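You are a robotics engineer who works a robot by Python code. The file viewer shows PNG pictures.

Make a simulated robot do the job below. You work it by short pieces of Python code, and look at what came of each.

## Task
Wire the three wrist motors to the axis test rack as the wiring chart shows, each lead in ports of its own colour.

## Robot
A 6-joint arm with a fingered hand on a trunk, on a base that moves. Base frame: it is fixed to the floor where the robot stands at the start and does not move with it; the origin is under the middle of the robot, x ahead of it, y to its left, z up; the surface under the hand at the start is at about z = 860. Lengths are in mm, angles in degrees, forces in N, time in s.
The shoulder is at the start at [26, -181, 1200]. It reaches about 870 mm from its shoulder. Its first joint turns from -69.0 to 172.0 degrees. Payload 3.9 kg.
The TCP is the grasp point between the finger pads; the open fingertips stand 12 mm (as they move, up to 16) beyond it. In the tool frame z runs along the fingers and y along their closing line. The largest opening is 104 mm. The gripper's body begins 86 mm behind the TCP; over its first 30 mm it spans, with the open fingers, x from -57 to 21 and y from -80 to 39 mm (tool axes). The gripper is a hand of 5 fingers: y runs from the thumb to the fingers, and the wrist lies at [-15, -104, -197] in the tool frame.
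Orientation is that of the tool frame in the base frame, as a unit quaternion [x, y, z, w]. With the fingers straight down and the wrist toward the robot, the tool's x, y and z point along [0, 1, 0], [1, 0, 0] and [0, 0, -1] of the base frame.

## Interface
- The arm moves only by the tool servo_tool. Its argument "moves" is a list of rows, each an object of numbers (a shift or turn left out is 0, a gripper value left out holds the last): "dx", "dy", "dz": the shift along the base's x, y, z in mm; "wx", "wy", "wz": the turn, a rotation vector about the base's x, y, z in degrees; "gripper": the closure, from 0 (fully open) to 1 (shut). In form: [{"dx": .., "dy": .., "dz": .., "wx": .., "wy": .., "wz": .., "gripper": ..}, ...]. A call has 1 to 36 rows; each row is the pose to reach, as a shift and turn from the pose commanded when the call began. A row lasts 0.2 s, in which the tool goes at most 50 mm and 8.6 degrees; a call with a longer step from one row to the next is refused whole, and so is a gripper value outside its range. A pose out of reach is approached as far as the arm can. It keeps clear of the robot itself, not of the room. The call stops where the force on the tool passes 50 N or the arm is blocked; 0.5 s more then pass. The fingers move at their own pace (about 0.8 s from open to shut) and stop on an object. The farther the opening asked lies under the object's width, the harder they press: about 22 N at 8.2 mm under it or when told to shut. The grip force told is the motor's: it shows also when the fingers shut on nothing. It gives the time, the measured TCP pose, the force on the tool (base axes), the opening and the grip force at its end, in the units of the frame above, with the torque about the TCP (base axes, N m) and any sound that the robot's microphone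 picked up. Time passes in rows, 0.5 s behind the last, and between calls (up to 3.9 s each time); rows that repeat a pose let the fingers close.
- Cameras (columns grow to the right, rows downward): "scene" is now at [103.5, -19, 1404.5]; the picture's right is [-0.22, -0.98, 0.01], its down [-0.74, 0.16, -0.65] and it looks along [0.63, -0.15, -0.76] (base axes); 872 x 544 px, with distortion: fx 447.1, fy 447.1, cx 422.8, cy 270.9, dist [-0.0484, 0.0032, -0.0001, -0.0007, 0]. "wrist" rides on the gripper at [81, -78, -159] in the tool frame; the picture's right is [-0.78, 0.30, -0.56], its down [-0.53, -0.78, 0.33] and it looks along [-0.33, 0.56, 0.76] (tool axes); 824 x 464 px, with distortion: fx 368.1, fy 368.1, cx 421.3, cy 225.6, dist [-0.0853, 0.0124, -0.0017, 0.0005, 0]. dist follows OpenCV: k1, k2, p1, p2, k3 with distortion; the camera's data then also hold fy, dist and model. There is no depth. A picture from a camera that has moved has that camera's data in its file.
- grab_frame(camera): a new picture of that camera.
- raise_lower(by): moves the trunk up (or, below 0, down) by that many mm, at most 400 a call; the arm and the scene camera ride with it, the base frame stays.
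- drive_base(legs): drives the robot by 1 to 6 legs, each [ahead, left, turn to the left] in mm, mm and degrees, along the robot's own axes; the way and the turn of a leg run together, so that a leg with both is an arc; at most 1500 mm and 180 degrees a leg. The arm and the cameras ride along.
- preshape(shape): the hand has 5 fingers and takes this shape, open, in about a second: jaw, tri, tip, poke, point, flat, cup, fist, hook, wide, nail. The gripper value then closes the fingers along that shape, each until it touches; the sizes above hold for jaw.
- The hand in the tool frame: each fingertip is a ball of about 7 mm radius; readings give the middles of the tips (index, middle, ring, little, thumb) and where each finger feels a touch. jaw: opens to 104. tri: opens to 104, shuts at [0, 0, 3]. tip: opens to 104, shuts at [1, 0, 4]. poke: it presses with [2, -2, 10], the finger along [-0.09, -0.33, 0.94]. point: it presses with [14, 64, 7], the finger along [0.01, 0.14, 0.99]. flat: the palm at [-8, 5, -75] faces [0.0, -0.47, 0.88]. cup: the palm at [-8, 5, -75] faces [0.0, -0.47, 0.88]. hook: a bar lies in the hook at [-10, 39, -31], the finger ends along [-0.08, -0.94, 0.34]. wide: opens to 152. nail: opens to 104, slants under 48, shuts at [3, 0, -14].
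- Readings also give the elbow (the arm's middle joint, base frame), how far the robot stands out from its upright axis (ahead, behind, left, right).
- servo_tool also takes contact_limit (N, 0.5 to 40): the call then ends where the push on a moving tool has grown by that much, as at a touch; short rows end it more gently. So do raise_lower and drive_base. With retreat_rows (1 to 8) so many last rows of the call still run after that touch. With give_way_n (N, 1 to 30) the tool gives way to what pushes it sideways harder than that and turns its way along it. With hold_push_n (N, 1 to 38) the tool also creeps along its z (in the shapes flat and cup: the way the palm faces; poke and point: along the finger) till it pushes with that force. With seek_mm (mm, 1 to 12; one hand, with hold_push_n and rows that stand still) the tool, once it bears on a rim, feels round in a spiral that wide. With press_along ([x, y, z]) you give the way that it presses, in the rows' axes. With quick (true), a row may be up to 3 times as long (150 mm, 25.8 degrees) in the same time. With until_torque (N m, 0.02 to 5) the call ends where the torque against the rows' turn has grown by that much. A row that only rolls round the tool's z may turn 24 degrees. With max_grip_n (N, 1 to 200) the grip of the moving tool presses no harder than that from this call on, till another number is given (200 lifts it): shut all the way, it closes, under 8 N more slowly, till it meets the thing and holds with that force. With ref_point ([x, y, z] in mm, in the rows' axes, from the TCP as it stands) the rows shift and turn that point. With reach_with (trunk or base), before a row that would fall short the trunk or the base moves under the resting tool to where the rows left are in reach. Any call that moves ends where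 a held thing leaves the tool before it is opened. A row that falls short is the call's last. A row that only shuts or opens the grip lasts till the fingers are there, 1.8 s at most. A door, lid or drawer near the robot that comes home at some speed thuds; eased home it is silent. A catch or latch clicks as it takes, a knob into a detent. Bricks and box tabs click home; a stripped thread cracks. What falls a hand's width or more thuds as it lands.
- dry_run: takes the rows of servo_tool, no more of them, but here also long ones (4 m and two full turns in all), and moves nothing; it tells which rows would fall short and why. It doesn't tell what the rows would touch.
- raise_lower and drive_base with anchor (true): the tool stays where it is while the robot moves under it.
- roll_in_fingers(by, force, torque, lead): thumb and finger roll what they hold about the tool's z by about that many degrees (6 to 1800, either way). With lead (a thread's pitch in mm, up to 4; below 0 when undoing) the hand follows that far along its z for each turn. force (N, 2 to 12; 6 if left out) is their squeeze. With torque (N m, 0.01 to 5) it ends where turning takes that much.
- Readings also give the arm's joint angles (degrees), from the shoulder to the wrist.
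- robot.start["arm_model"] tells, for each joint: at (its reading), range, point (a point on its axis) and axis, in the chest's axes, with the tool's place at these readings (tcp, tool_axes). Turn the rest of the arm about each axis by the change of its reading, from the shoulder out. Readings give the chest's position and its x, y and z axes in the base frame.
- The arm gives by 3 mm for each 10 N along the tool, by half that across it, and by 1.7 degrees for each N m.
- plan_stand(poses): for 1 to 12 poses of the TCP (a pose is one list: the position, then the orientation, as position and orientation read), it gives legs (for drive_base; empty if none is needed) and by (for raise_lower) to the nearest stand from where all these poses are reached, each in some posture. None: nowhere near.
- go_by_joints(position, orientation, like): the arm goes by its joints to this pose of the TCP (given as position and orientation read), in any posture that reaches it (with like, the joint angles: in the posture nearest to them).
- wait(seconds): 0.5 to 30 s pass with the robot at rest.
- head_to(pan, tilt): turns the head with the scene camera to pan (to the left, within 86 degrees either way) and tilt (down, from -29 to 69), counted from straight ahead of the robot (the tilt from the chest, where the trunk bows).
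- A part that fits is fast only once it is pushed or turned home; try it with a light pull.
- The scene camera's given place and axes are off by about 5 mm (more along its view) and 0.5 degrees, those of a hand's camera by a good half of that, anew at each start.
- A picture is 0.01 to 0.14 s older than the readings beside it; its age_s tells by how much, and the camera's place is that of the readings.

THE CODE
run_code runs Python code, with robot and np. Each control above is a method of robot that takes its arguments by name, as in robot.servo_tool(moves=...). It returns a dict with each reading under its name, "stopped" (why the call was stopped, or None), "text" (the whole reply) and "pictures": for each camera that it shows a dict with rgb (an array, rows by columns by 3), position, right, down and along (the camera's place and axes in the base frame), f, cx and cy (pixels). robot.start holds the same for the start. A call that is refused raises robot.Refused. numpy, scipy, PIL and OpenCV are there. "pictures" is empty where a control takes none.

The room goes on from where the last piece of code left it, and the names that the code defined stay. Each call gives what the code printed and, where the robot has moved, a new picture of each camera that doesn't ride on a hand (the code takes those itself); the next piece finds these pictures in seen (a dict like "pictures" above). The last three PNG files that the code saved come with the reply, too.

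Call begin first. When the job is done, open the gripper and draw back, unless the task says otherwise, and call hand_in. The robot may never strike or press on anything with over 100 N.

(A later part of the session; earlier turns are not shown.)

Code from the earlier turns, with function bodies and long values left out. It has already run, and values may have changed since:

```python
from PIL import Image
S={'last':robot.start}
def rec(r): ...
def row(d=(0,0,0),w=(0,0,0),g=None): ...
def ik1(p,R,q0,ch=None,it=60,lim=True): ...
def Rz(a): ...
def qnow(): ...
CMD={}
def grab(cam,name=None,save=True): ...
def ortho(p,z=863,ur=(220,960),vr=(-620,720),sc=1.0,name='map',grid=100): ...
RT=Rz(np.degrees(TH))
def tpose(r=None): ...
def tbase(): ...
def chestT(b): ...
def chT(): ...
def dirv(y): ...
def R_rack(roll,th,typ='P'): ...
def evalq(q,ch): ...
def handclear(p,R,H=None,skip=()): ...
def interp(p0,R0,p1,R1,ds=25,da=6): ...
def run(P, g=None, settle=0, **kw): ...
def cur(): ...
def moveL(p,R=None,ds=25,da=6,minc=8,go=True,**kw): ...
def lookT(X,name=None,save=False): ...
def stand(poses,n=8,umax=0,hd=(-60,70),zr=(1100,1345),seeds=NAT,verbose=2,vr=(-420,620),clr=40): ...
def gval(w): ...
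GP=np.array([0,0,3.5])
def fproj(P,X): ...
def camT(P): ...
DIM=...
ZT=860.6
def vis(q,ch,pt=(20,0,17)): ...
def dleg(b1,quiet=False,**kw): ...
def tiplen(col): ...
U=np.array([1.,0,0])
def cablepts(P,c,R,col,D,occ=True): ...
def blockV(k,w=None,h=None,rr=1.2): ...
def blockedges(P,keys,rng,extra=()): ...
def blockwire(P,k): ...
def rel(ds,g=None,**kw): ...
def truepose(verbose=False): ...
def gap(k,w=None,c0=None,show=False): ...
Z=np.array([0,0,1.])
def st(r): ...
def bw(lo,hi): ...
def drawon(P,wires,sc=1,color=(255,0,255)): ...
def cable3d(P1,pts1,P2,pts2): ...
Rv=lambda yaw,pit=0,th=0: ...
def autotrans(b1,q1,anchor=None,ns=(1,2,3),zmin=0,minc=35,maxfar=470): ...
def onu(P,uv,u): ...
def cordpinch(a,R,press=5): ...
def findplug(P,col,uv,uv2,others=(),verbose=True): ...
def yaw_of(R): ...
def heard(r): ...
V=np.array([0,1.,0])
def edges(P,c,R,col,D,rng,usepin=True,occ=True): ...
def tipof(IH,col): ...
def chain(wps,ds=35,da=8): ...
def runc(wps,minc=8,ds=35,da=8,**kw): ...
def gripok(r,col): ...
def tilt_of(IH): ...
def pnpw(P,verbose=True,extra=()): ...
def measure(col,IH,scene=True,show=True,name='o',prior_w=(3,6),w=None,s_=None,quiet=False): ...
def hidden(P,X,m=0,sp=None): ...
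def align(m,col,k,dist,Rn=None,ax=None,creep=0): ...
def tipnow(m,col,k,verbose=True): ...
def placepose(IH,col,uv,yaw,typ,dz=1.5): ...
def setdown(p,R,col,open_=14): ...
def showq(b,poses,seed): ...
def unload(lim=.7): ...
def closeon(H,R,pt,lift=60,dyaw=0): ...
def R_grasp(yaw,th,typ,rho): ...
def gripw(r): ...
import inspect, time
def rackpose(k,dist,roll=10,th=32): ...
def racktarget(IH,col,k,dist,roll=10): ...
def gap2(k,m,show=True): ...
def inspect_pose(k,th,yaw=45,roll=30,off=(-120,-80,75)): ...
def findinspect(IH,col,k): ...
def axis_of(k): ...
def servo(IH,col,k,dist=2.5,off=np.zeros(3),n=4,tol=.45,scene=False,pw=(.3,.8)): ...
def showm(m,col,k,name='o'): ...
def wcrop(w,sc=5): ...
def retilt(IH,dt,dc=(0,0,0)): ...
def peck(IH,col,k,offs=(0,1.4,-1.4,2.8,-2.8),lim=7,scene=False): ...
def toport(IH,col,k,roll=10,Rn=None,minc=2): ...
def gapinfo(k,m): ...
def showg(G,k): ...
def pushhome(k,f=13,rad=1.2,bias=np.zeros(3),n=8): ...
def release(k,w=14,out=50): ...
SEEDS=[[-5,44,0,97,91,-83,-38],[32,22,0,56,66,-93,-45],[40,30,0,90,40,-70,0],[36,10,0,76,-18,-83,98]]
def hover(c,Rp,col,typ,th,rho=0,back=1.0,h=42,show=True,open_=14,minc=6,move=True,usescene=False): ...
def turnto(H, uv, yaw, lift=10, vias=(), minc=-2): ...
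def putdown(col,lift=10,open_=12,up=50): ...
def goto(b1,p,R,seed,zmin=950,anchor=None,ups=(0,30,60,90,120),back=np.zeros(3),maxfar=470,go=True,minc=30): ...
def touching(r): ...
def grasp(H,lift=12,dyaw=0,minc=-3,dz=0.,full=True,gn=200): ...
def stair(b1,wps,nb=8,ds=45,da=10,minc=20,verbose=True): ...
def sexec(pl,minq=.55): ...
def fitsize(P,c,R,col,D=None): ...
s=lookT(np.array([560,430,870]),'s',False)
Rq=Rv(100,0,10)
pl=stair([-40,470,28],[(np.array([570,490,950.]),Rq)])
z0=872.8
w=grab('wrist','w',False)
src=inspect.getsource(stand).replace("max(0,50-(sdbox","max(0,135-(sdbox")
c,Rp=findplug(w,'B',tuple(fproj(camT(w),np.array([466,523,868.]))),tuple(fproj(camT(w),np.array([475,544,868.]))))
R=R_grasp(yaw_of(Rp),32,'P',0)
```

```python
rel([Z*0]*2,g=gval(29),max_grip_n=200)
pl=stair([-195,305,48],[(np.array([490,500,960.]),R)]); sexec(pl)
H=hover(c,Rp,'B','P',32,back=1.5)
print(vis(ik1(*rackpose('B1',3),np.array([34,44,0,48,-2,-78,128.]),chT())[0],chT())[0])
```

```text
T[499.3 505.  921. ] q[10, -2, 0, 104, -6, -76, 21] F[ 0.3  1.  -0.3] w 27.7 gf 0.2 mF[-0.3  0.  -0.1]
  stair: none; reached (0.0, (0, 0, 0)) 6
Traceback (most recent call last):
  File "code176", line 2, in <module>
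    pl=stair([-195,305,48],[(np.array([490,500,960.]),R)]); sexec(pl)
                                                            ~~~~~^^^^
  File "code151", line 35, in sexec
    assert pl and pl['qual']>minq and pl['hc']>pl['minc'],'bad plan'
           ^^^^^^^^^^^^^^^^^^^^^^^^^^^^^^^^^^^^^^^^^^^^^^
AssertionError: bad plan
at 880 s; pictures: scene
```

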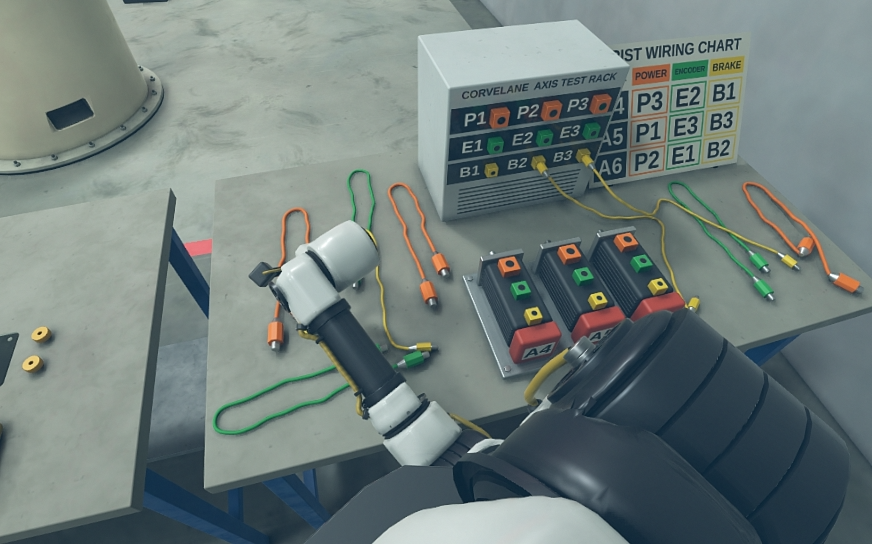

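```python
print(evalq(qnow(),chT()))
dleg([-150,400,36],anchor=True); print(evalq(qnow(),chT()))
pl=stair([-195,305,48],[(np.array([490,500,960.]),R)]); sexec(pl)
H=hover(c,Rp,'B','P',32,back=1.5)
print(vis(ik1(*rackpose('B1',3),np.array([34,44,0,48,-2,-78,128.]),chT())[0],chT())[0])
```

```text
{'m': np.float64(20.9), 'cl': np.float64(117.75691039280105), 'sc': np.float64(45.49332686409912), 'sv': np.float64(0.4274827436368727), 'det': np.float64(-1.0349691253032658)}
  base [-148.2  394.4   36.5 1338.7] err [ 1.8 -5.6  0.5] T[502.  504.9 922.2] q[25, 7, 0, 81, -2, -69, 29] F[ 0.  -0.1 -0.2] w 27.7 gf 0.0
{'m': np.float64(29.9), 'cl': np.float64(139.3723257811772), 'sc': np.float64(144.22911109235935), 'sv': np.float64(0.46297344569616694), 'det': np.float64(-1.3038674596716673)}
  stair quality 1.00 hand 59 [('b', [-195.0, 305.0, 48.0]), ('a', 5)] qend [ 23.  11.   0.  79. -18. -64.  85.]
check ok True {'m': 33.38, 'cl': 143.73, 'sc': 148.89, 'sv': 0.4} hand (59.1, 'table', 7) jump 9 qend [ 23.  10.   0.  79. -18. -64.  84.]
T[489.8 500.4 958.6] q[23, 10, 0, 80, -18, -64, 84] F[-0.2 -0.4  0.7] w 27.7 gf 0.0
check ok True {'m': 26.61, 'cl': 114.63, 'sc': 107.97, 'sv': 0.38} hand (42.6, 'table', 0) jump 3 qend [ 19.   4.   0.  77. -27. -59.  89.]
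T[444.7 524.2 912.8] q[19, 4, 0, 78, -26, -59, 88] F[ 0.3 -0.4  0.6] w 27.7 gf 0.1 mF[0.3 0.2 0.1]
  fit B [466.3 524.3 868.1] axis [ 0.41  0.91 -0.03] yaw 65.6 n [120] mad 0.22 sd [0.05 0.07 0.03 0.7  0.36]
  cam-cmd [ 0.1  0.1 -1.1] shift [1.2 1.2 0. ]
-9.764091420290029
at 891 s; pictures: scene, o.png
```

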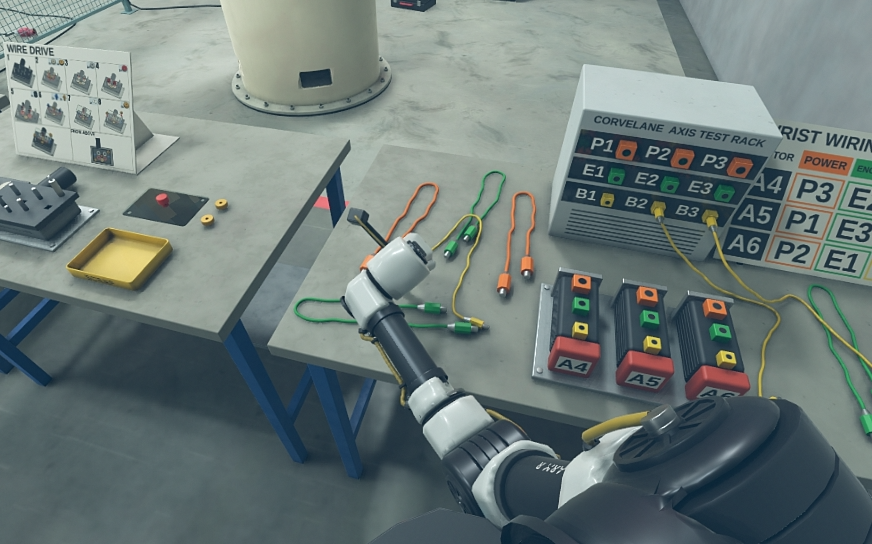

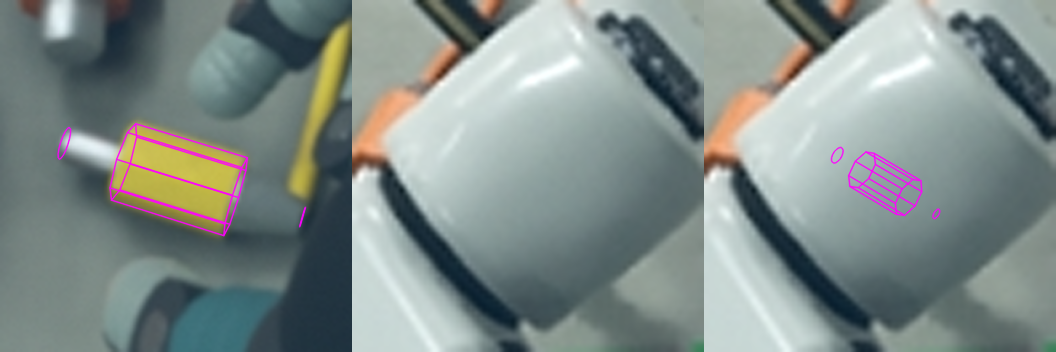

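```python
def grasp2(H,lift=12,dyaw=0,minc=-4,press=1.8,gn=200):
    col=H['col']; W=DIM[col]['W']; R=R_grasp(yaw_of(H['R'])+dyaw,H['th'],H['typ'],H['rho']); gp=np.r_[H['c'][:2],ZT+W/2]-dirv(yaw_of(H['R']))*H['back']; pt=gp-R@GP-H['off']
    zt=pt[2]-(.5 if col=='B' else 0.3); pt[2]=zt+7
    runc([(np.r_[pt[:2],max(pt[2],min(cur()[0][2],pt[2]+18))],R),(pt,R)],ds=15,minc=minc,settle=1)
    r=rel([-Z*z for z in np.linspace(1,7,7)]+[-Z*7],contact_limit=3.)
    assert tpose()[0][2]<zt+4.5,'contact too high'
    if col=='B':
        for i in range(3):
            r=rel([Z*0]*3); F=(RT.T@r['mean force'])[2]
            if abs(F-press)<.9: break
            rel([Z*np.clip((F-press)*.35,-.7,1)])
        print('  table touch',r.get('touch'))
    pz=tpose(); r=rel([Z*0]*3,g=1.0,max_grip_n=7); gw=[gripw(r)]
    p,Rt=tpose(); cc=R.T@(np.r_[H['c'][:2],ZT+W/2]-np.r_[(pt+H['off'])[:2],(p[2]+pz[0][2])/2+H['off'][2]*.3]); cc[1]=-.3; IH=(cc,R.T@Rz(dyaw+yaw_of(H['R'])))
    CMD['v']=(np.r_[pt[:2],p[2]],R)
    r=run([(cur()[0]+Z*z,R) for z in (3,8,lift)]); gw.append(gripw(r))
    r=rel([Z*0]*3,g=1.0,max_grip_n=gn); gw.append(gripw(r))
    print('  IH',np.round(cc,1),'touch widths',np.round([g or 0 for g in gw],1),r.get('touch'))
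    H['held']=None not in gw[1:] and np.mean(gw[1:])>W-1.5; H['ok']=H['held'] and r['grasp_force']>min(gn-2,18)
    return IH
def stair_thr(): pass
STAIRSRC=None
IH0=grasp2(H); print(H['ok'])
m=measure('B',IH0,scene=False,prior_w=(.5,30))
```

```text
check ok True {'m': 27.53, 'cl': 80.2, 'sc': 114.76, 'sv': 0.34} hand (8.2, 'table', 0) jump 4 qend [ 21.   5.   0.  67. -28. -51.  93.]
T[466.5 520.4 878.2] q[21, 5, 0, 68, -27, -52, 92] F[0.4 0.5 0.1] w 27.7 gf 0.0
T[464.9 521.6 872.7] q[21, 5, 0, 66, -28, -51, 93] F[-0.1 -1.   2. ] w 27.7 gf 0.0 t:----T
T[464.8 521.4 872.6] q[21, 5, 0, 66, -28, -51, 93] F[-0.9 -0.3  1.6] w 27.7 gf 0.0 t:----T mF[-0.6 -0.1  1.6]
  table touch [None, None, None, None, [-5.9, -24.0, 10.8]]
T[464.8 521.4 872.3] q[21, 5, 0, 66, -28, -51, 93] F[-1.3 -0.1  2. ] w 11.6 gf 4.0 t:i---T mF[-0.2 -0.1  1.8]
T[464.8 521.5 883.4] q[21, 5, 0, 69, -27, -53, 92] F[-0.5 -0.6 -0.1] w 12.1 gf 3.6 t:i---T
T[464.8 521.5 883.4] q[21, 5, 0, 69, -27, -53, 92] F[-0.1 -0.2  0.1] w 9.6 gf 10.2 t:i---T mF[-0.1 -0.1 -0.2]
  IH [ 0.7 -0.3  5.2] touch widths [18.4 14.4 14.8] [[2.3, 6.2, 4.0], None, None, None, [1.0, -8.6, 3.5]]
False
  pnp holes 0 edges 0 [0. 0. 0.] sd [1. 1. 1.]
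  in hand c [ 0.4 -0.4  6.3] tilt 32.9 skew -4.5 | tip [474.6 547.8 876.9] axis [ 0.34  0.94 -0.02] | true-cmd [ 0.3 -0.4 -1.8] [109]
at 898 s; pictures: scene, o.png
```

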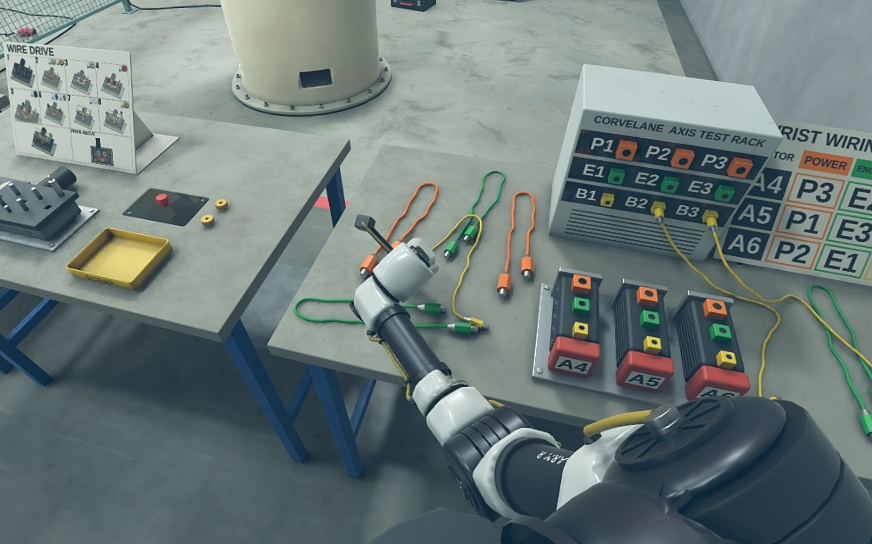

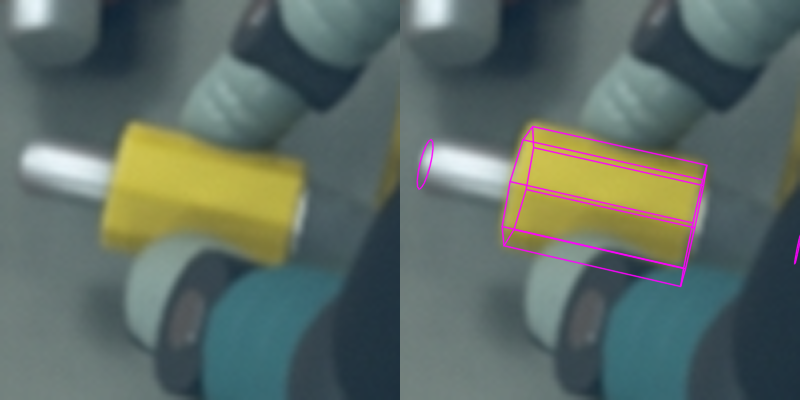

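```python
r=rel([Z*0]*3,g=gval(10)); print(gripw(r))
r=rel([Z*0]*3,g=1.0); print(gripw(r))
```

```text
T[464.7 521.6 883.3] q[21, 5, 0, 69, -27, -53, 92] F[-0.1 -0.4  0.2] w 9.7 gf 0.0 t:i---T mF[-0.2  0.1 -0. ]
15.1
T[464.8 521.5 883.4] q[21, 5, 0, 69, -27, -53, 92] F[-0.  -0.4 -0.1] w 11.5 gf 9.7 t:i---T mF[-0.   0.1 -0.2]
15.3
at 900 s; pictures: scene
```

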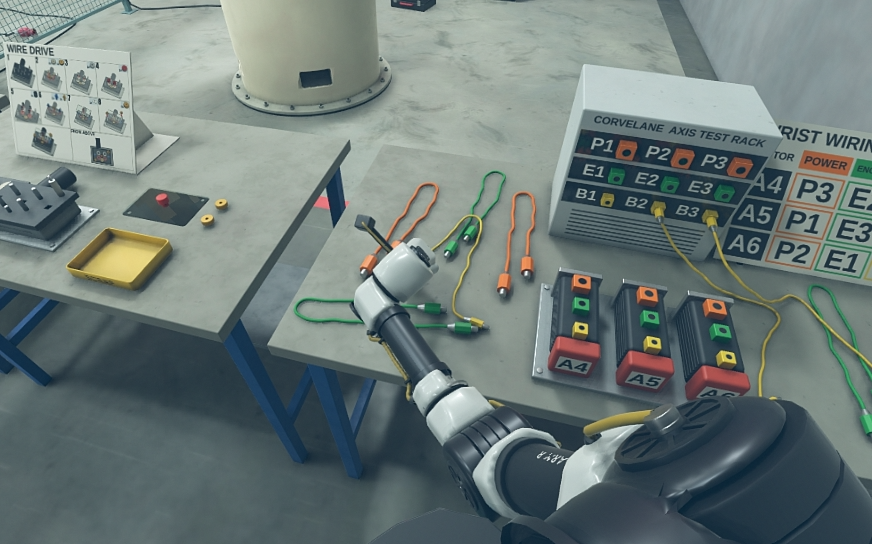

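```python
def justclear(n=8):
    zt=None
    for i in range(n):
        r=rec(robot.wait(seconds=.5)); z=tpose()[0][2]; t=touching(r); F=(RT.T@r['mean force'])[2]
        if t: zt=z+max(F,0)*.3 if zt is None else min(zt,z+max(F,0)*.3); d=max(F,0)*.25+.25
        elif zt is None: d=-.5
        elif z>zt+.6: d=-.35
        else: print('  clear at %.1f (touch %.1f)'%(z,zt)); return True
        rec(robot.servo_tool(moves=[row(RT@(Z*d),(0,0,0),None)])); CMD.pop('v',None)
    print('  justclear: gave up at',z,zt,t); return not t
r=rel([-Z*z for z in np.linspace(2,11.3,6)],contact_limit=2.5)
r=rel([Z*0]*2,g=gval(25),max_grip_n=200)
ok=justclear()
pz=tpose(); r=rel([Z*0]*3,g=1.0); r=rel([Z*3,Z*8,Z*12,Z*12]); print(gripw(r))
m=measure('B',m['IH'],scene=False,prior_w=(.5,30))
```

```text
T[464.9 521.  872.4] q[21, 5, 0, 66, -28, -51, 93] F[0.1 0.3 1.7] w 11.6 gf 9.7 t:i---T
T[465.2 521.  873. ] q[21, 5, 0, 66, -28, -51, 93] F[-0.3 -0.3  1.2] w 22.5 gf 0.0 t:i---T mF[ 0.1 -0.1  0.9]
  clear at 872.9 (touch 873.3)
T[464.8 522.4 872.9] q[21, 5, 0, 67, -28, -51, 93] F[0.1 0.8 0. ] w 8.4 gf 22.3 t:i---T mF[-0.2 -0.2  0.1]
T[464.2 521.4 885.1] q[21, 5, 0, 69, -27, -54, 92] F[-0.1 -0.4 -0.3] w 8.4 gf 22.4 t:i---T
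13.899999999999999
  pnp holes 0 edges 0 [0. 0. 0.] sd [1. 1. 1.]
  in hand c [-0.5  0.4  6.2] tilt 33.8 skew -4.0 | tip [474.7 545.9 879.2] axis [ 0.35  0.94 -0.04] | true-cmd [ 0.4 -1.4  0.6] [103]
at 909 s; pictures: scene, o.png
```

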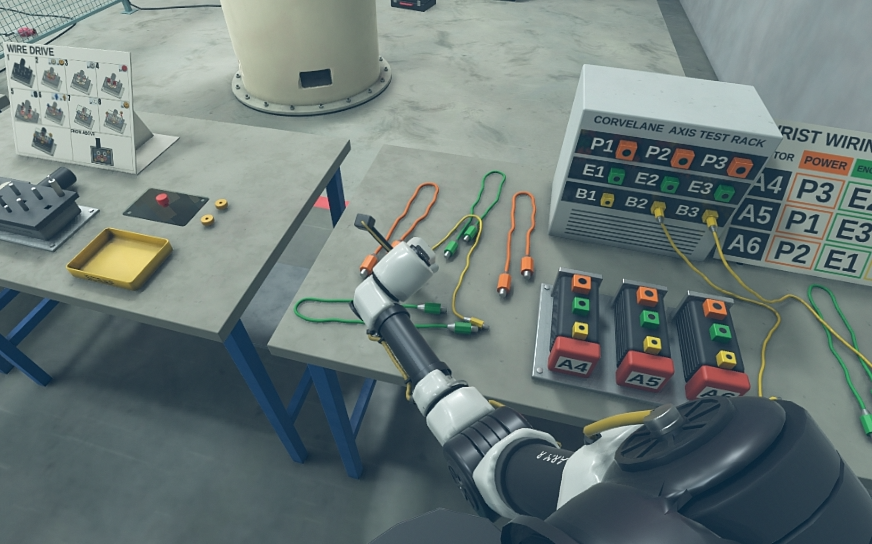

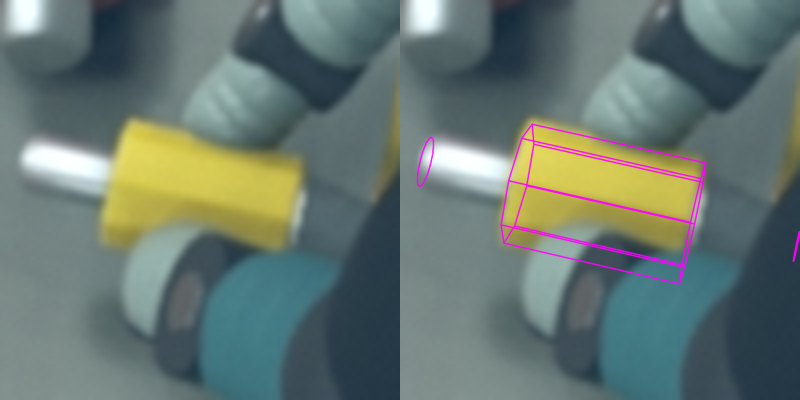

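```python
ws=[]
for i in range(4):
    r=rec(robot.wait(seconds=.5)); ws.append((r['grip_width'],round(gripw(r),1)))
print(ws); IH=m['IH']; th_=tilt_of(IH)
assert np.mean([x[1] for x in ws])>14 and ws[-1][0]>ws[0][0]-.6
r=rel([Z*0],g=1.0,max_grip_n=14)
pt,Rt_=racktarget(IH,'B','B1',35)
r=runc([(np.array([490,490,925.]),Rv(55,0,th_)),(np.array([540,350,965.]),Rv(30,0,th_)),(np.array([570,230,1005.]),Rv(10,0,th_)),(pt,Rt_)],ds=42,minc=10)
assert not r['stopped']
r=rel([Z*0]*2,g=1.0,max_grip_n=200)
m=measure('B',IH,scene=False,prior_w=(.3,30)); print(gripw(r))
```

```text
[(8.4, 15.2), (8.4, 15.7), (8.4, 15.8), (8.4, 14.6)]
T[464.1 521.5 885. ] q[21, 5, 0, 69, -27, -54, 92] F[-0.4 -0.4 -0.3] w 8.5 gf 15.5 t:i---T mF[0.2 0.2 0.2]
check ok True {'m': 23.3, 'cl': 94.64, 'sc': 127.22, 'sv': 0.25} hand (34.5, 'table', 0) jump 7 qend [ 16.  46.   0.  72.   4. -90. 141.]
T[588.9 127.5 994.1] q[16, 47, 0, 74, 4, -91, 142] F[ 0.3  0.1 -0.5] w 9.2 gf 14.5 t:i---T
T[589.  127.2 993.8] q[16, 47, 0, 73, 4, -91, 142] F[-0.1  0.3 -0.2] w 9.1 gf 22.5 t:i---T mF[0.1 0.1 0. ]
  pnp holes 7 edges 248 [ 0.6  0.7 -0.2] sd [0.13 0.08 0.1 ]
  in hand c [1.3 0.1 7.1] tilt 29.0 skew 4.6 | tip [618.4 124.2 990. ] axis [ 0.98 -0.17  0.06] | true-cmd [-0.9 -0.1  0. ] [70]
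14.6
at 916 s; pictures: scene, o.png
```

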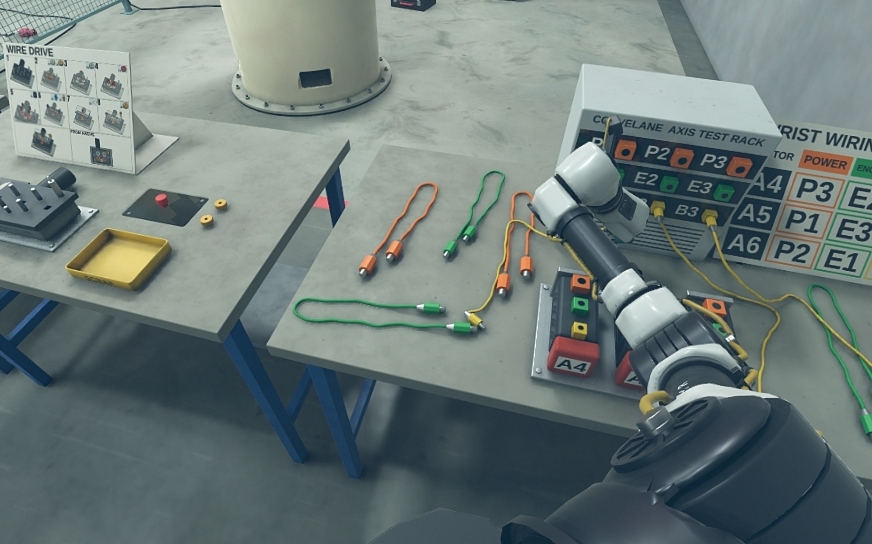

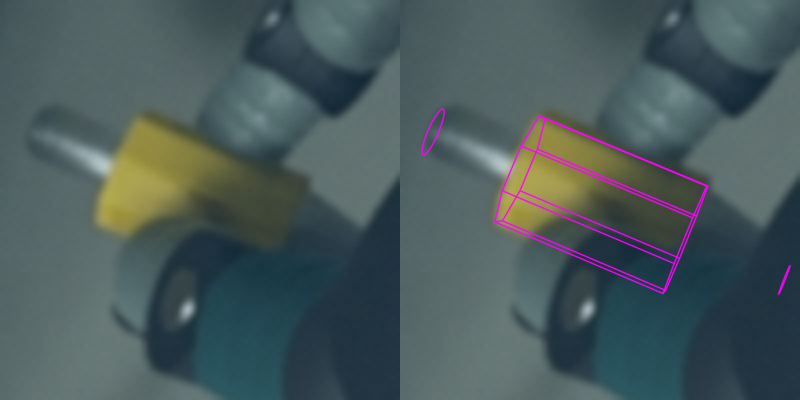

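```python
def seat(m,k,fs=(16,16,18),rad=2.0,show=True):
    a=axis_of(k); sn=False
    for i in range(4):
        G=gapinfo(k,m)
        if G[0]<6.5: break
        st=min(4,G[0]-4.5); r=rel([a*st*t-G[1]*min(1,2*t)*.9 for t in (.25,.5,.75,1,1)],contact_limit=11); sn|=any('snap' in h for h in heard(r))
    for f in fs:
        if sn: break
        r=pushhome(k,f,rad,-G[1]*.7); sn|=any('snap' in h for h in heard(r)); G=gapinfo(k,m)
        if G[0]<.8 or gripw(r) is None: break
    if show: showg(G,k)
    print('  SEAT',k,'snap',sn,'gap %.1f'%G[0]); return sn,G
IH=m['IH']
p,R=align(m,'B','B1',4); moveL(p,R,ds=12,settle=1,minc=2)
m=measure('B',IH,scene=False,prior_w=(.3,3),show=False); IH=m['IH']
m,ok=peck(IH,'B','B1')
if ok: sn,G=seat(m,'B1')
else: showm(m,'B','B1')
```

```text
check ok True {'m': 27.05, 'cl': 70.7, 'sc': 295.2, 'sv': 0.23} hand (21.3, 'rackports', 0) jump 5 qend [ 23.  47.   0.  63.   6. -83. 127.]
T[620.2 127.3 993.7] q[22, 48, 0, 64, 6, -83, 128] F[-0.9  0.1 -1. ] w 7.3 gf 22.1 t:i---T
  pnp holes 3 edges 199 [-0.4  1.1 -0.2] sd [0.09 0.08 0.12]
  in hand c [1.3 0.5 6.9] tilt 29.1 skew 3.9 | tip [649.  128.3 988.2] axis [ 1.    0.01 -0.  ] | true-cmd [-0.5 -0.   0.1] [61]
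  in hand c [1.3 0.5 6.9] tilt 29.0 skew 4.1 | tip [649.  128.2 988.3] axis [ 1.    0.01 -0.  ] | true-cmd [-0.5 -0.   0.1] [62]
   err [-1.2 -0.2  0.1]
T[628.9 124.  992.2] q[25, 46, 0, 60, 5, -81, 126] F[-3.5 -2.1  0.3] w 8.1 gf 22.1 t:i---T
  tip-port [ 5.5 -2.8 -0.8]
  PECK 0 depth 5.5 []
  gap 9.5 axis [0.99 0.15 0.01] body off [ 0.  -3.3 -0.6] in hand [-0.4  0.7  5.9] [67]
T[631.9 125.6 993.5] q[27, 46, 0, 57, 3, -81, 125] F[-7.1 -5.3 -1.2] w 8.2 gf 22.1 t:i---T
  gap 6.7 axis [ 1.   0.1 -0. ] body off [ 0.  -1.9 -0.1] in hand [-0.6  1.1  5.8] [63]
T[633.4 126.9 994.5] q[28, 45, 0, 56, 3, -80, 124] F[-9.1 -6.4 -1. ] w 8.2 gf 21.8 t:i---T
  gap 5.9 axis [ 1.    0.08 -0.02] body off [ 0.  -1.5  0.3] in hand [-0.8  1.1  5.4] [65]
T[640.2 129.  993.8] q[31, 44, 0, 53, 1, -79, 123] F[-10.5  -5.6   0. ] w 8.3 gf 22.1 t:i---T
  heard: snap
   ['heard: snap']
  gap 0.8 axis [ 1.   -0.   -0.03] body off [0.  0.2 0.2] in hand [-1.7  1.   4.9] [60]
  SEAT B1 snap True gap 0.8
at 923 s; pictures: scene, o.png
```

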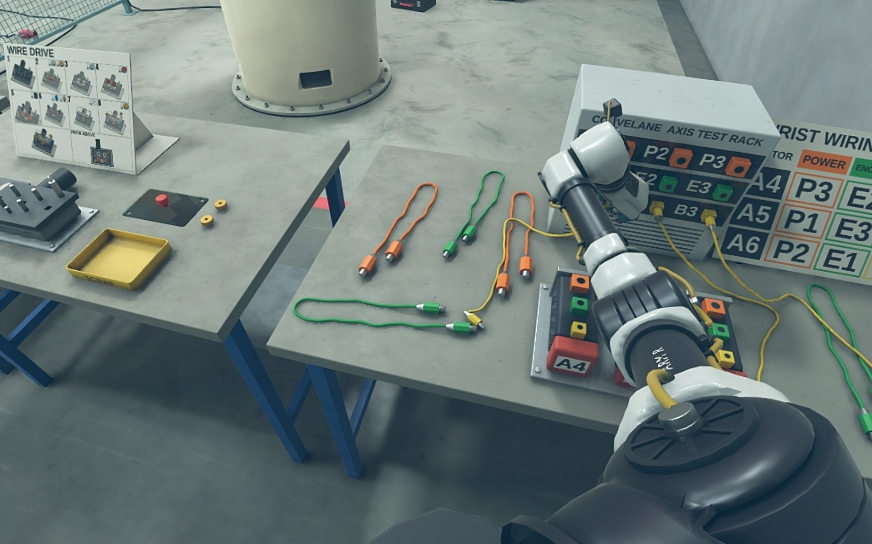

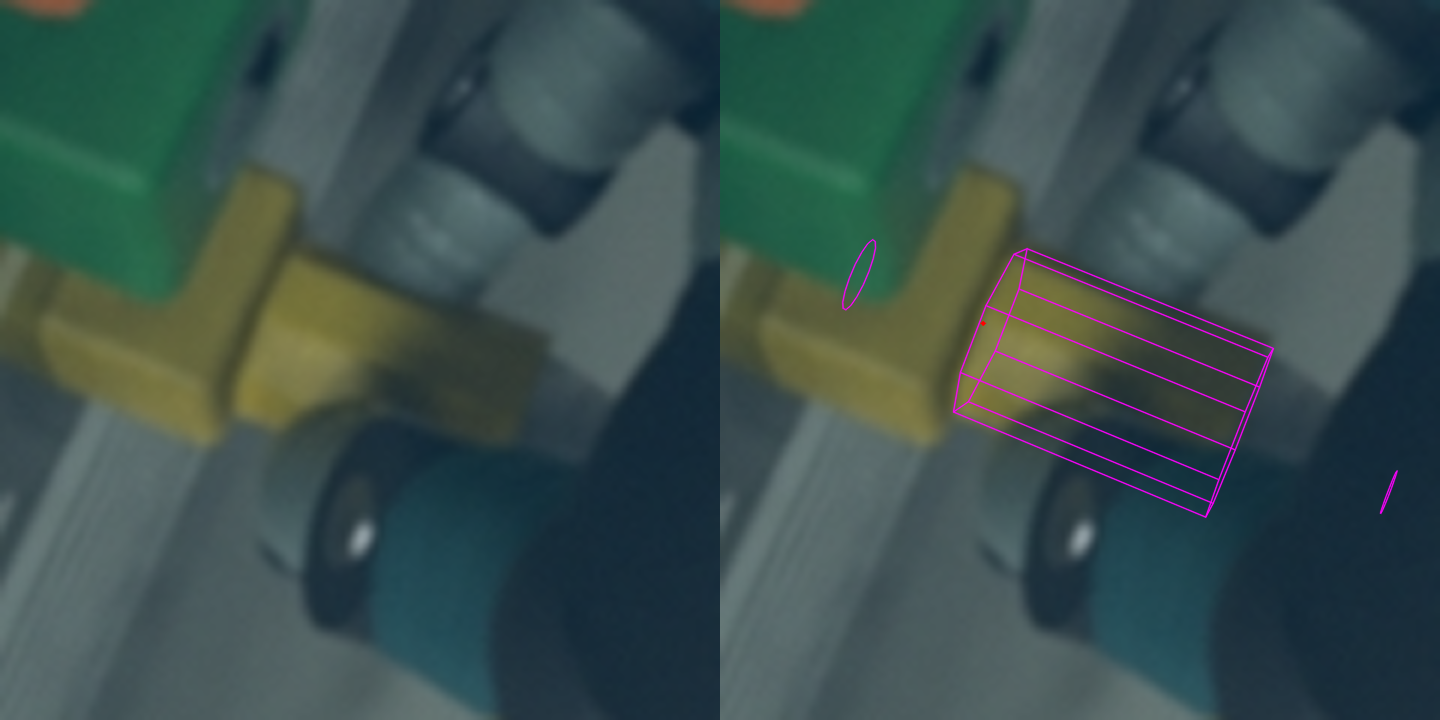

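```python
r=rel([Z*0]*4,hold_push_n=14,press_along=list(RT@U)); G=gapinfo('B1',m)
release('B1')
moveL(np.array([520,200,1120.]),Rv(40,0,25))
w=grab('wrist','w'); s=lookT(np.array([560,330,870]),'s',False)
im=ortho(s,z=866,ur=(240,940),vr=(150,700),sc=1.2,name='map',grid=50)
```

```text
T[639.8 127.7 993.4] q[32, 44, 0, 52, 1, -78, 123] F[-13.2  -5.1   0.2] w 8.3 gf 21.9 t:i---T mF[-11.2  -5.   -0.1]
  gap 0.4 axis [ 1.    0.02 -0.01] body off [ 0.  -0.2 -0. ] in hand [-2.1  1.1  4.7] [56]
T[639.7 127.6 993.3] q[32, 44, 0, 52, 1, -78, 123] F[-14.1  -5.2   1.1] w 8.3 gf 21.7 t:i---T mF[-13.   -4.6   0.4]
T[641.  128.3 992.9] q[30, 45, 0, 53, 2, -79, 123] F[-7.8 -4.9  0. ] w 8.3 gf 22.0 t:i---T
T[640.6 128.5 992.4] q[30, 45, 0, 54, 2, -80, 124] F[0.8 0.4 0.3] w 29.3 gf 0.1 mF[-0.6 -0.7  0.4]
T[ 588.9  123.1 1036.7] q[11, 57, 0, 82, 17, -92, 135] F[ 0.6  0.3 -0.3] w 29.3 gf 0.1
   []
check ok False {'m': 19.12, 'cl': 120.9, 'sc': 286.31, 'sv': 0.01} hand (44.3, 'B1plug', 0) jump 12 qend [ -3.  71.   0. 114.  32. -96. 125.]
Traceback (most recent call last):
  File "code183", line 3, in <module>
    moveL(np.array([520,200,1120.]),Rv(40,0,25))
    ~~~~~^^^^^^^^^^^^^^^^^^^^^^^^^^^^^^^^^^^^^^^
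  File "code22", line 51, in moveL
    assert ok and w['cl']>5 and hc[0]>minc and j<25,'path check failed'
           ^^^^^^^^^^^^^^^^^^^^^^^^^^^^^^^^^^^^^^^^
AssertionError: path check failed
at 932 s; pictures: scene
```

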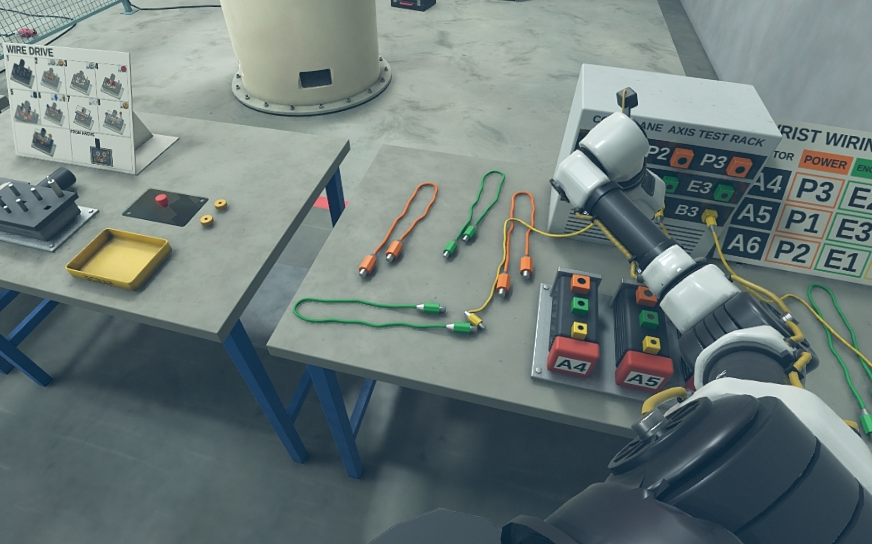

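```python
s=lookT(np.array([560,330,870]),'s',False); Pt=camT(s)
def refit(P,col,u,v,yaw,others=()):
    Pt=camT(P); X=np.array([u,v,ZT+DIM[col]['W']/2]); return findplug(P,col,tuple(fproj(Pt,X)),tuple(fproj(Pt,X+dirv(yaw)*25)),others)
g2a=refit(s,'E',572,427,172); g2b=refit(s,'E',628,396,172)
c,Rp=g2a; R=R_grasp(yaw_of(Rp),34,'P',0)
k=stand([(c+Z*3,R),(np.array([540,400,950.]),Rv(130,0,32)),(np.array([550,300,1040.]),Rv(60,0,32)),rackpose('E2',35),rackpose('E2',-13)],n=4,verbose=2,seeds=SEEDS,hd=(-20,85),umax=10)
k=stand([(c+Z*3,R),(c+Z*50,R)],n=4,verbose=1,seeds=SEEDS,hd=(-20,85),umax=10)
```

```text
fit E [561.3 427.4 869.9] axis [-0.98  0.2  -0.02] yaw 168.3 n [37] mad 0.27 sd [0.63 0.24 0.4  1.05 1.33]
  fit E [619.7 395.1 869.9] axis [-0.98  0.21 -0.02] yaw 167.6 n [38] mad 0.27 sd [0.65 0.27 0.4  1.01 1.55]
  cost 18.6 base [   7.  458.   16. 1293.]
       [  55.   10.    0.   31.   52. -100.  -57.] {'m': 15.31, 'cl': 19.36, 'sc': 257.61, 'sv': 0.07, 'det': -0.42}
       [ 22.  23.   0.  99.  62. -88.   0.] {'m': 27.4, 'cl': 35.27, 'sc': 181.98, 'sv': 0.41, 'det': -1.05}
       [  9.  24.   0. 129.  11. -89.  69.] {'m': 15.48, 'cl': 61.9, 'sc': 131.23, 'sv': 0.22, 'det': -0.43}
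       [  1.  66.   0. 109.  28. -90. 134.] {'m': 24.72, 'cl': 108.99, 'sc': 295.14, 'sv': 0.09, 'det': -0.21}
       [ 21.  48.   0.  94.  13. -94. 114.] {'m': 21.09, 'cl': 64.74, 'sc': 276.54, 'sv': 0.24, 'det': -0.66}
  cost 7.8 base [  -0.  159.   59. 1275.]
       [ 31.  34.   0.  67.  74. -81. -21.] {'m': 33.96, 'cl': 19.1, 'sc': 263.29, 'sv': 0.25, 'det': -1.06}
       [ 30.  37.   0.  74.  76. -84. -14.] {'m': 31.24, 'cl': 19.1, 'sc': 269.61, 'sv': 0.27, 'det': -1.06}
at 933 s; pictures: scene
```

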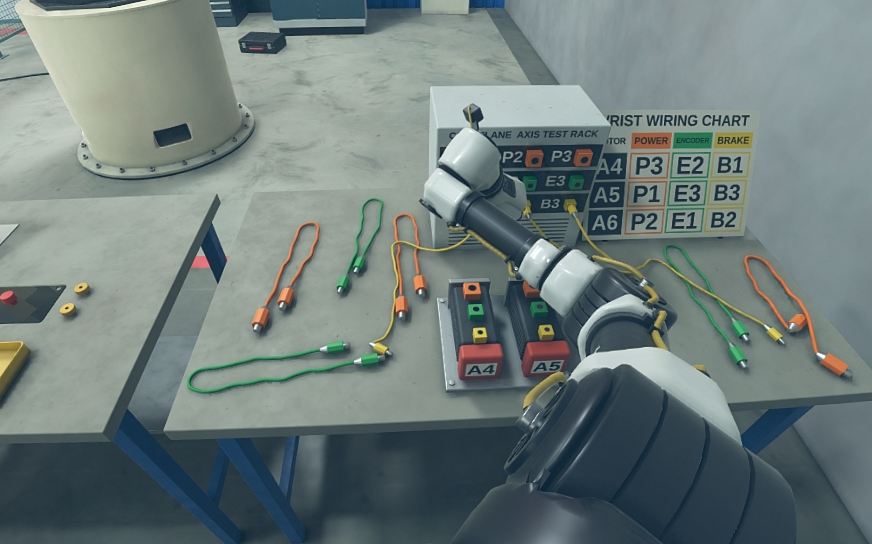

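```python
def stair(b1,wps,nb=8,ds=45,da=10,minc=20,verbose=True,b0=None,start=None,q0=None,pen=.07):
    b0=tbase() if b0 is None else np.array(b0,float); b1=np.r_[b1[:3],b0[3]].astype(float); start=start or cur(); P=[start]
    for p,R in wps: P+=interp(*P[-1],np.array(p,float),R,ds,da)
    nt=len(P); Bs=[b0+(b1-b0)*j/nb for j in range(nb+1)]; CH=[chestT(b) for b in Bs]
    hc=min(handclear(*p)[0] for p in P[1:]); Q={}; QU={}; st={}
    for i in range(nt):
        for j in range(nb+1):
            if i==0 and j==0: Q[0,0]=ik1(*P[0],qnow() if q0 is None else np.array(q0,float),CH[0])[0]; QU[0,0]=1; st[0,0,0]=(1,0,None); continue
            nbs=[k for k in ((i-1,j),(i,j-1)) if QU.get(k,-1)>.3]
            if not nbs: continue
            k=max(nbs,key=lambda k:QU[k]); q,ok=ik1(*P[i],Q[k],CH[j],30)
            if not ok: continue
            e=evalq(q,CH[j]); qu=min(1,(e['m']+3)/15,e['cl']/25,(e['sc']-30)/50,e['sv']/.17) if e['det']<0 else -1
            Q[i,j]=q; QU[i,j]=qu
            if qu<=.3: continue
            for d,k in ((0,(i-1,j)),(1,(i,j-1))):
                if k not in nbs or np.abs(Q[k]-q).max()>30: continue
                cs=[(min(st[k+(dp,)][0],qu),st[k+(dp,)][1]+(d==1 and dp==0),k+(dp,)) for dp in (0,1) if k+(dp,) in st]
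                if cs: st[i,j,d]=max(cs,key=lambda t:t[0]-pen*t[1])
    ends=[(nt-1,nb,d) for d in (0,1) if (nt-1,nb,d) in st]
    if not ends:
        if verbose: print('  stair: none; reached',max((k[0]/(nt-1)+k[1]/nb,k) for k in st),nt)
        return None
    k=max(ends,key=lambda k:st[k][0]-pen*st[k][1]); qual,legs,_=st[k]; seq=[]
    while k is not None: seq.append(k); k=st[k][2]
    seq=seq[::-1][1:]; steps=[]
    for i,j,d in seq:
        if d==0:
            if not steps or steps[-1][0]!='a': steps.append(['a',[]])
            steps[-1][1].append(P[i])
        else:
            if not steps or steps[-1][0]!='b': steps.append(['b',None])
            steps[-1][1]=Bs[j]
    if verbose: print('  stair quality %.2f hand %.0f'%(qual,hc),[(s[0],len(s[1]) if s[0]=='a' else np.round(s[1][:3]).tolist()) for s in steps],'qend',np.round(Q[nt-1,nb]))
    return dict(steps=steps,qual=qual,hc=hc,minc=minc,q=Q[nt-1,nb],legs=legs)
def sexec(pl,minq=.55):
    assert pl and pl['qual']>minq and pl['hc']>pl['minc'],'bad plan'
    for kind,x in pl['steps']:
        if kind=='b': dleg(x,quiet=True,anchor=True)
        else:
            P=chain(x,48,8.4); r=run(P); assert not r['stopped'],'arm stopped'
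            assert np.linalg.norm(tpose()[0]-P[-1][0])<12,'fell short'
R=R_grasp(yaw_of(Rp),32,'P',0); tz=tbase()[3]
for b in ([5,400,35,tz],[5,350,42,tz],[5,300,48,tz],[5,430,30,tz]):
    q=showq(b,[(c+Z*3,R)],[31,34,0,67,74,-81,-21])
    wps=[(np.array([545,420,930.]),Rv(160,0,32)),(np.array([530,380,990.]),Rv(110,0,32)),(np.array([550,280,1060.]),Rv(45,0,32)),(rackpose('E2',60)[0]+Z*10+V*40,R_rack(10,32)),rackpose('E2',35)]
    stair([-45,420,3],wps,b0=b,start=(c+Z*15,R),q0=q,minc=8)
```

```text
True [ 33.  26.   0.  54.  69. -92. -46.] {'m': 22.73, 'cl': 19.08, 'sc': 240.83, 'sv': 0.19, 'det': -0.98}
  stair quality 0.61 hand 37 [('a', 4), ('b', [-45.0, 420.0, 3.0]), ('a', 17)] qend [ 37.  15.   0.  77. -15. -85.  98.]
   True [ 27.  30.   0.  61.  73. -87. -40.] {'m': 27.57, 'cl': 19.08, 'sc': 240.95, 'sv': 0.22, 'det': -1.05}
  stair quality 0.61 hand 37 [('a', 4), ('b', [-45.0, 420.0, 3.0]), ('a', 17)] qend [ 37.  15.   0.  77. -15. -85.  98.]
   True [ 24.  32.   0.  64.  75. -83. -35.] {'m': 32.14, 'cl': 19.08, 'sc': 243.48, 'sv': 0.23, 'det': -1.06}
  stair quality 0.61 hand 37 [('a', 4), ('b', [-45.0, 420.0, 3.0]), ('a', 17)] qend [ 37.  15.   0.  77. -15. -85.  98.]
   True [ 38.  23.   0.  47.  64. -95. -52.] {'m': 20.33, 'cl': 19.09, 'sc': 244.0, 'sv': 0.15, 'det': -0.84}
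  stair quality 0.61 hand 37 [('a', 4), ('b', [-45.0, 420.0, 3.0]), ('a', 17)] qend [ 37.  15.   0.  77. -15. -85.  98.]
at 933 s; pictures: none, as the robot has not moved
```

```python
pl=stair([-45,420,10],[(np.array([560,200,1080.]),Rv(20,0,32))]); sexec(pl)
pl=stair([5,370,39],[(np.array([550,290,1070.]),Rv(50,0,32)),(np.array([530,390,1010.]),Rv(110,0,32)),(np.array([550,425,950.]),Rv(170,0,32))]); sexec(pl)
H=hover(c,Rz(yaw_of(Rp)+4),'E','P',32,back=3,open_=14)
```

```text
stair quality 1.00 hand 47 [('b', [-45.0, 420.0, 10.0]), ('a', 3)] qend [ 26.   1.   0. 101. -30. -89.  81.]
T[ 558.7  199.3 1079.4] q[26, 1, 0, 101, -30, -90, 80] F[-0.8 -1.   0.2] w 29.3 gf 0.0
  stair quality 0.62 hand 80 [('a', 11), ('b', [5.0, 370.0, 39.0]), ('a', 5)] qend [ 25.  33.   0.  77.  78. -95. -29.]
T[534.6 399.4 991.2] q[36, 6, 0, 80, 47, -89, -8] F[-0.7  0.3 -0.2] w 29.5 gf 0.0
T[550.5 423.8 950.7] q[24, 34, 0, 79, 79, -95, -28] F[-0.7  0.6 -0.1] w 29.5 gf 0.1
check ok True {'m': 18.94, 'cl': 5.09, 'sc': 249.78, 'sv': 0.23} hand (44.5, 'table', 0) jump 8 qend [ 30.  32.   0.  63.  75. -96. -40.]
T[569.7 406.9 915.9] q[30, 32, 0, 64, 75, -96, -40] F[-0.3 -0.   0.4] w 31.3 gf 0.1 mF[ 0.2 -0.1 -0.5]
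  fit E [563.7 426.5 870. ] axis [-0.98  0.21 -0.02] yaw 167.7 n [147] mad 0.24 sd [0.08 0.05 0.03 0.53 0.33]
  cam-cmd [ 2.1 -1.9  0.3] shift [ 2.4 -0.9  0. ]
at 955 s; pictures: scene, o.png
```

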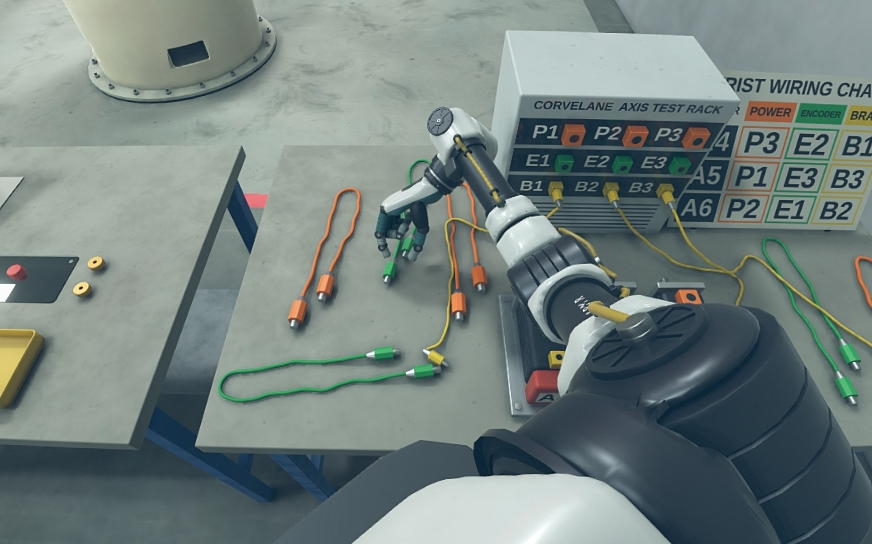

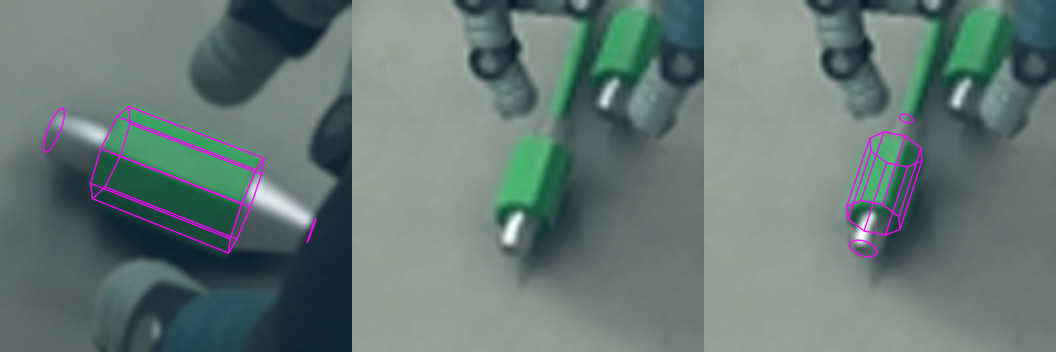

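```python
def justclear(n=8,tol=.6):
    zt=None
    for i in range(n):
        r=rec(robot.wait(seconds=.5)); z=tpose()[0][2]; t=touching(r); F=(RT.T@r['mean force'])[2]
        if t: zt=z+max(F,0)*.3 if zt is None else min(zt,z+max(F,0)*.3); d=max(F,0)*.25+.25+(tol-.6)*.6
        elif zt is None: d=-.5
        elif z>zt+tol: d=-.35
        else: print('  clear at %.1f (touch %.1f)'%(z,zt)); return True
        rec(robot.servo_tool(moves=[row(RT@(Z*d),(0,0,0),None)])); CMD.pop('v',None)
    print('  justclear: gave up at',z,zt,t); return not t
def grasp3(H,lift=12,dyaw=0,minc=-4):
    col=H['col']; W=DIM[col]['W']; y=yaw_of(H['R']); R=R_grasp(y+dyaw,H['th'],H['typ'],H['rho']); gp=np.r_[H['c'][:2],ZT+W/2]-dirv(y)*H['back']; pt=gp-R@GP-H['off']
    zt=871.3; pt[2]=zt+8
    runc([(np.r_[pt[:2],max(pt[2],min(cur()[0][2],pt[2]+20))],R),(pt,R)],ds=15,minc=minc,settle=1)
    r=rel([-Z*z for z in np.linspace(1.5,8,6)]+[-Z*8],contact_limit=2.5)
    assert tpose()[0][2]<875,'contact too high'
    zc=tpose()[0][2]
    if col=='P': rel([Z*(874.6-zc)]*2)
    else: justclear(tol=.6 if col=='B' else 1.2)
    pz=tpose(); r=rel([Z*0]*3,g=1.0,max_grip_n=200); gw=[gripw(r)]
    p,Rt=tpose(); cc=R.T@(np.r_[H['c'][:2],ZT+W/2]-np.r_[(pt+H['off'])[:2],(p[2]+pz[0][2])/2-.5]); cc[1]=-.3; IH=(cc,R.T@Rz(dyaw+y))
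    r=rel([Z*z for z in (3,8,lift,lift,lift)]); gw.append(gripw(r))
    for i in range(2): gw.append(gripw(rec(robot.wait(seconds=.5))))
    print('  IH',np.round(cc,1),'touch widths',np.round([g or 0 for g in gw],1))
    H['held']=None not in gw and np.mean(gw)>W-1.2; H['ok']=H['held'] and r['grasp_force']>18
    return IH
IH0=grasp3(H,dyaw=5); print(H['ok'])
m=measure('E',IH0,scene=False,prior_w=(.5,30))
```

```text
check ok True {'m': 19.37, 'cl': 15.04, 'sc': 248.66, 'sv': 0.18} hand (8.8, 'table', 0) jump 3 qend [ 34.  27.   0.  53.  69. -93. -47.]
T[568.9 426.1 879.7] q[34, 27, 0, 54, 70, -94, -47] F[-0.5  0.8  0.1] w 31.3 gf 0.0
T[568.4 426.3 872.4] q[34, 27, 0, 51, 69, -93, -49] F[-1.  0.  2.] w 32.0 gf 0.0
  STOPPED: stopped in row 7: the force on the tool changed by as much as was asked; the commanded pos t:----T
  clear at 872.6 (touch 872.7)
T[568.1 426.2 872.6] q[34, 27, 0, 52, 69, -93, -48] F[ 0.6 -0.2  0.5] w 14.5 gf 21.7 t:i---T mF[0.  0.2 0.2]
T[567.  426.6 886.5] q[33, 28, 0, 56, 70, -94, -45] F[0.3 0.5 0.3] w 14.5 gf 22.6 t:i---T mF[-0.2  0.1 -0.1]
  IH [ 3.  -0.3  4.4] touch widths [19.3 19.8 20.  20. ]
True
  pnp holes 0 edges 0 [0. 0. 0.] sd [1. 1. 1.]
  in hand c [ 1.7 -0.2  5. ] tilt 33.0 skew 1.7 | tip [536.  429.9 882.6] axis [-0.99  0.15 -0.02] | true-cmd [ 0.7 -1.1  0.1] [134]
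at 966 s; pictures: scene, o.png
```

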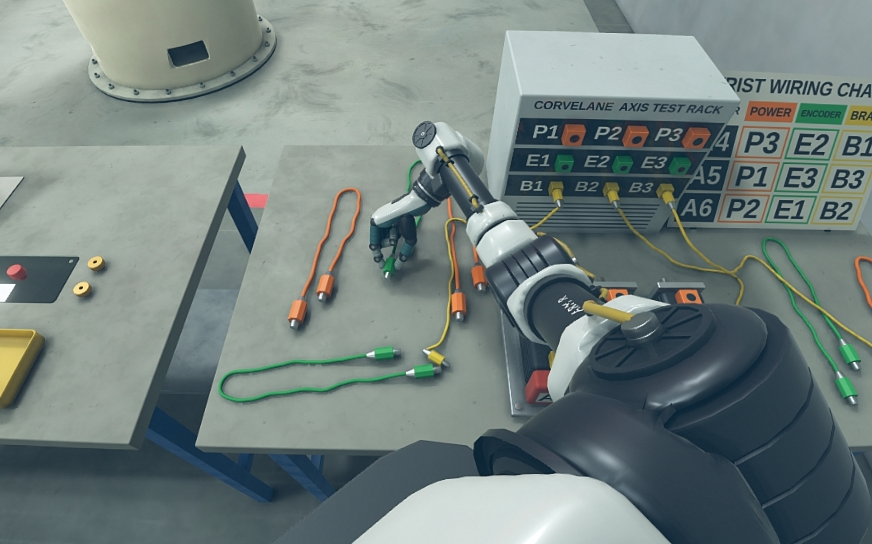

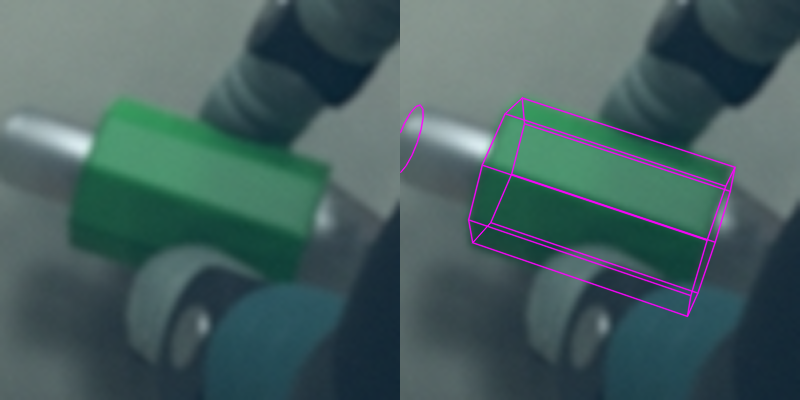

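```python
IH=m['IH']; th_=tilt_of(IH); pt,Rt_=racktarget(IH,'E','E2',35)
wps=[(np.array([535,425,925.]),Rv(160,0,th_)),(np.array([520,400,975.]),Rv(115,0,th_)),(np.array([545,290,1055.]),Rv(50,0,th_)),(pt+np.array([-15,70,20]),Rt_),(pt,Rt_)]
pl=stair([-45,420,5],wps,minc=8); sexec(pl)
m=measure('E',IH,scene=False,prior_w=(.3,30)); print(gripw(S['last']))
Image.fromarray(m['w']['rgb']).save('w.png')
```

```text
stair quality 0.73 hand 35 [('a', 4), ('b', [-45.0, 420.0, 5.0]), ('a', 17)] qend [ 33.  19.   0.  81. -12. -86.  99.]
T[530.8 414.6 945.6] q[1, 44, 0, 103, 77, -64, 3] F[ 0.3  0.3 -0.3] w 14.6 gf 22.0 t:i---T
T[ 585.6   28.6 1047.6] q[33, 18, 0, 82, -12, -86, 99] F[-0.5 -0.1 -0.2] w 14.5 gf 22.1 t:i---T
  pnp holes 4 edges 168 [-1.   1.3  0.5] sd [0.2  0.16 0.13]
  in hand c [ 1.7 -1.4  6.1] tilt 16.9 skew 2.7 | tip [ 615.9   28.2 1051.8] axis [ 0.96 -0.07  0.27] | true-cmd [-1.2  0.3 -1. ] [122]
20.299999999999997
at 982 s; pictures: scene, o.png, w.png
```

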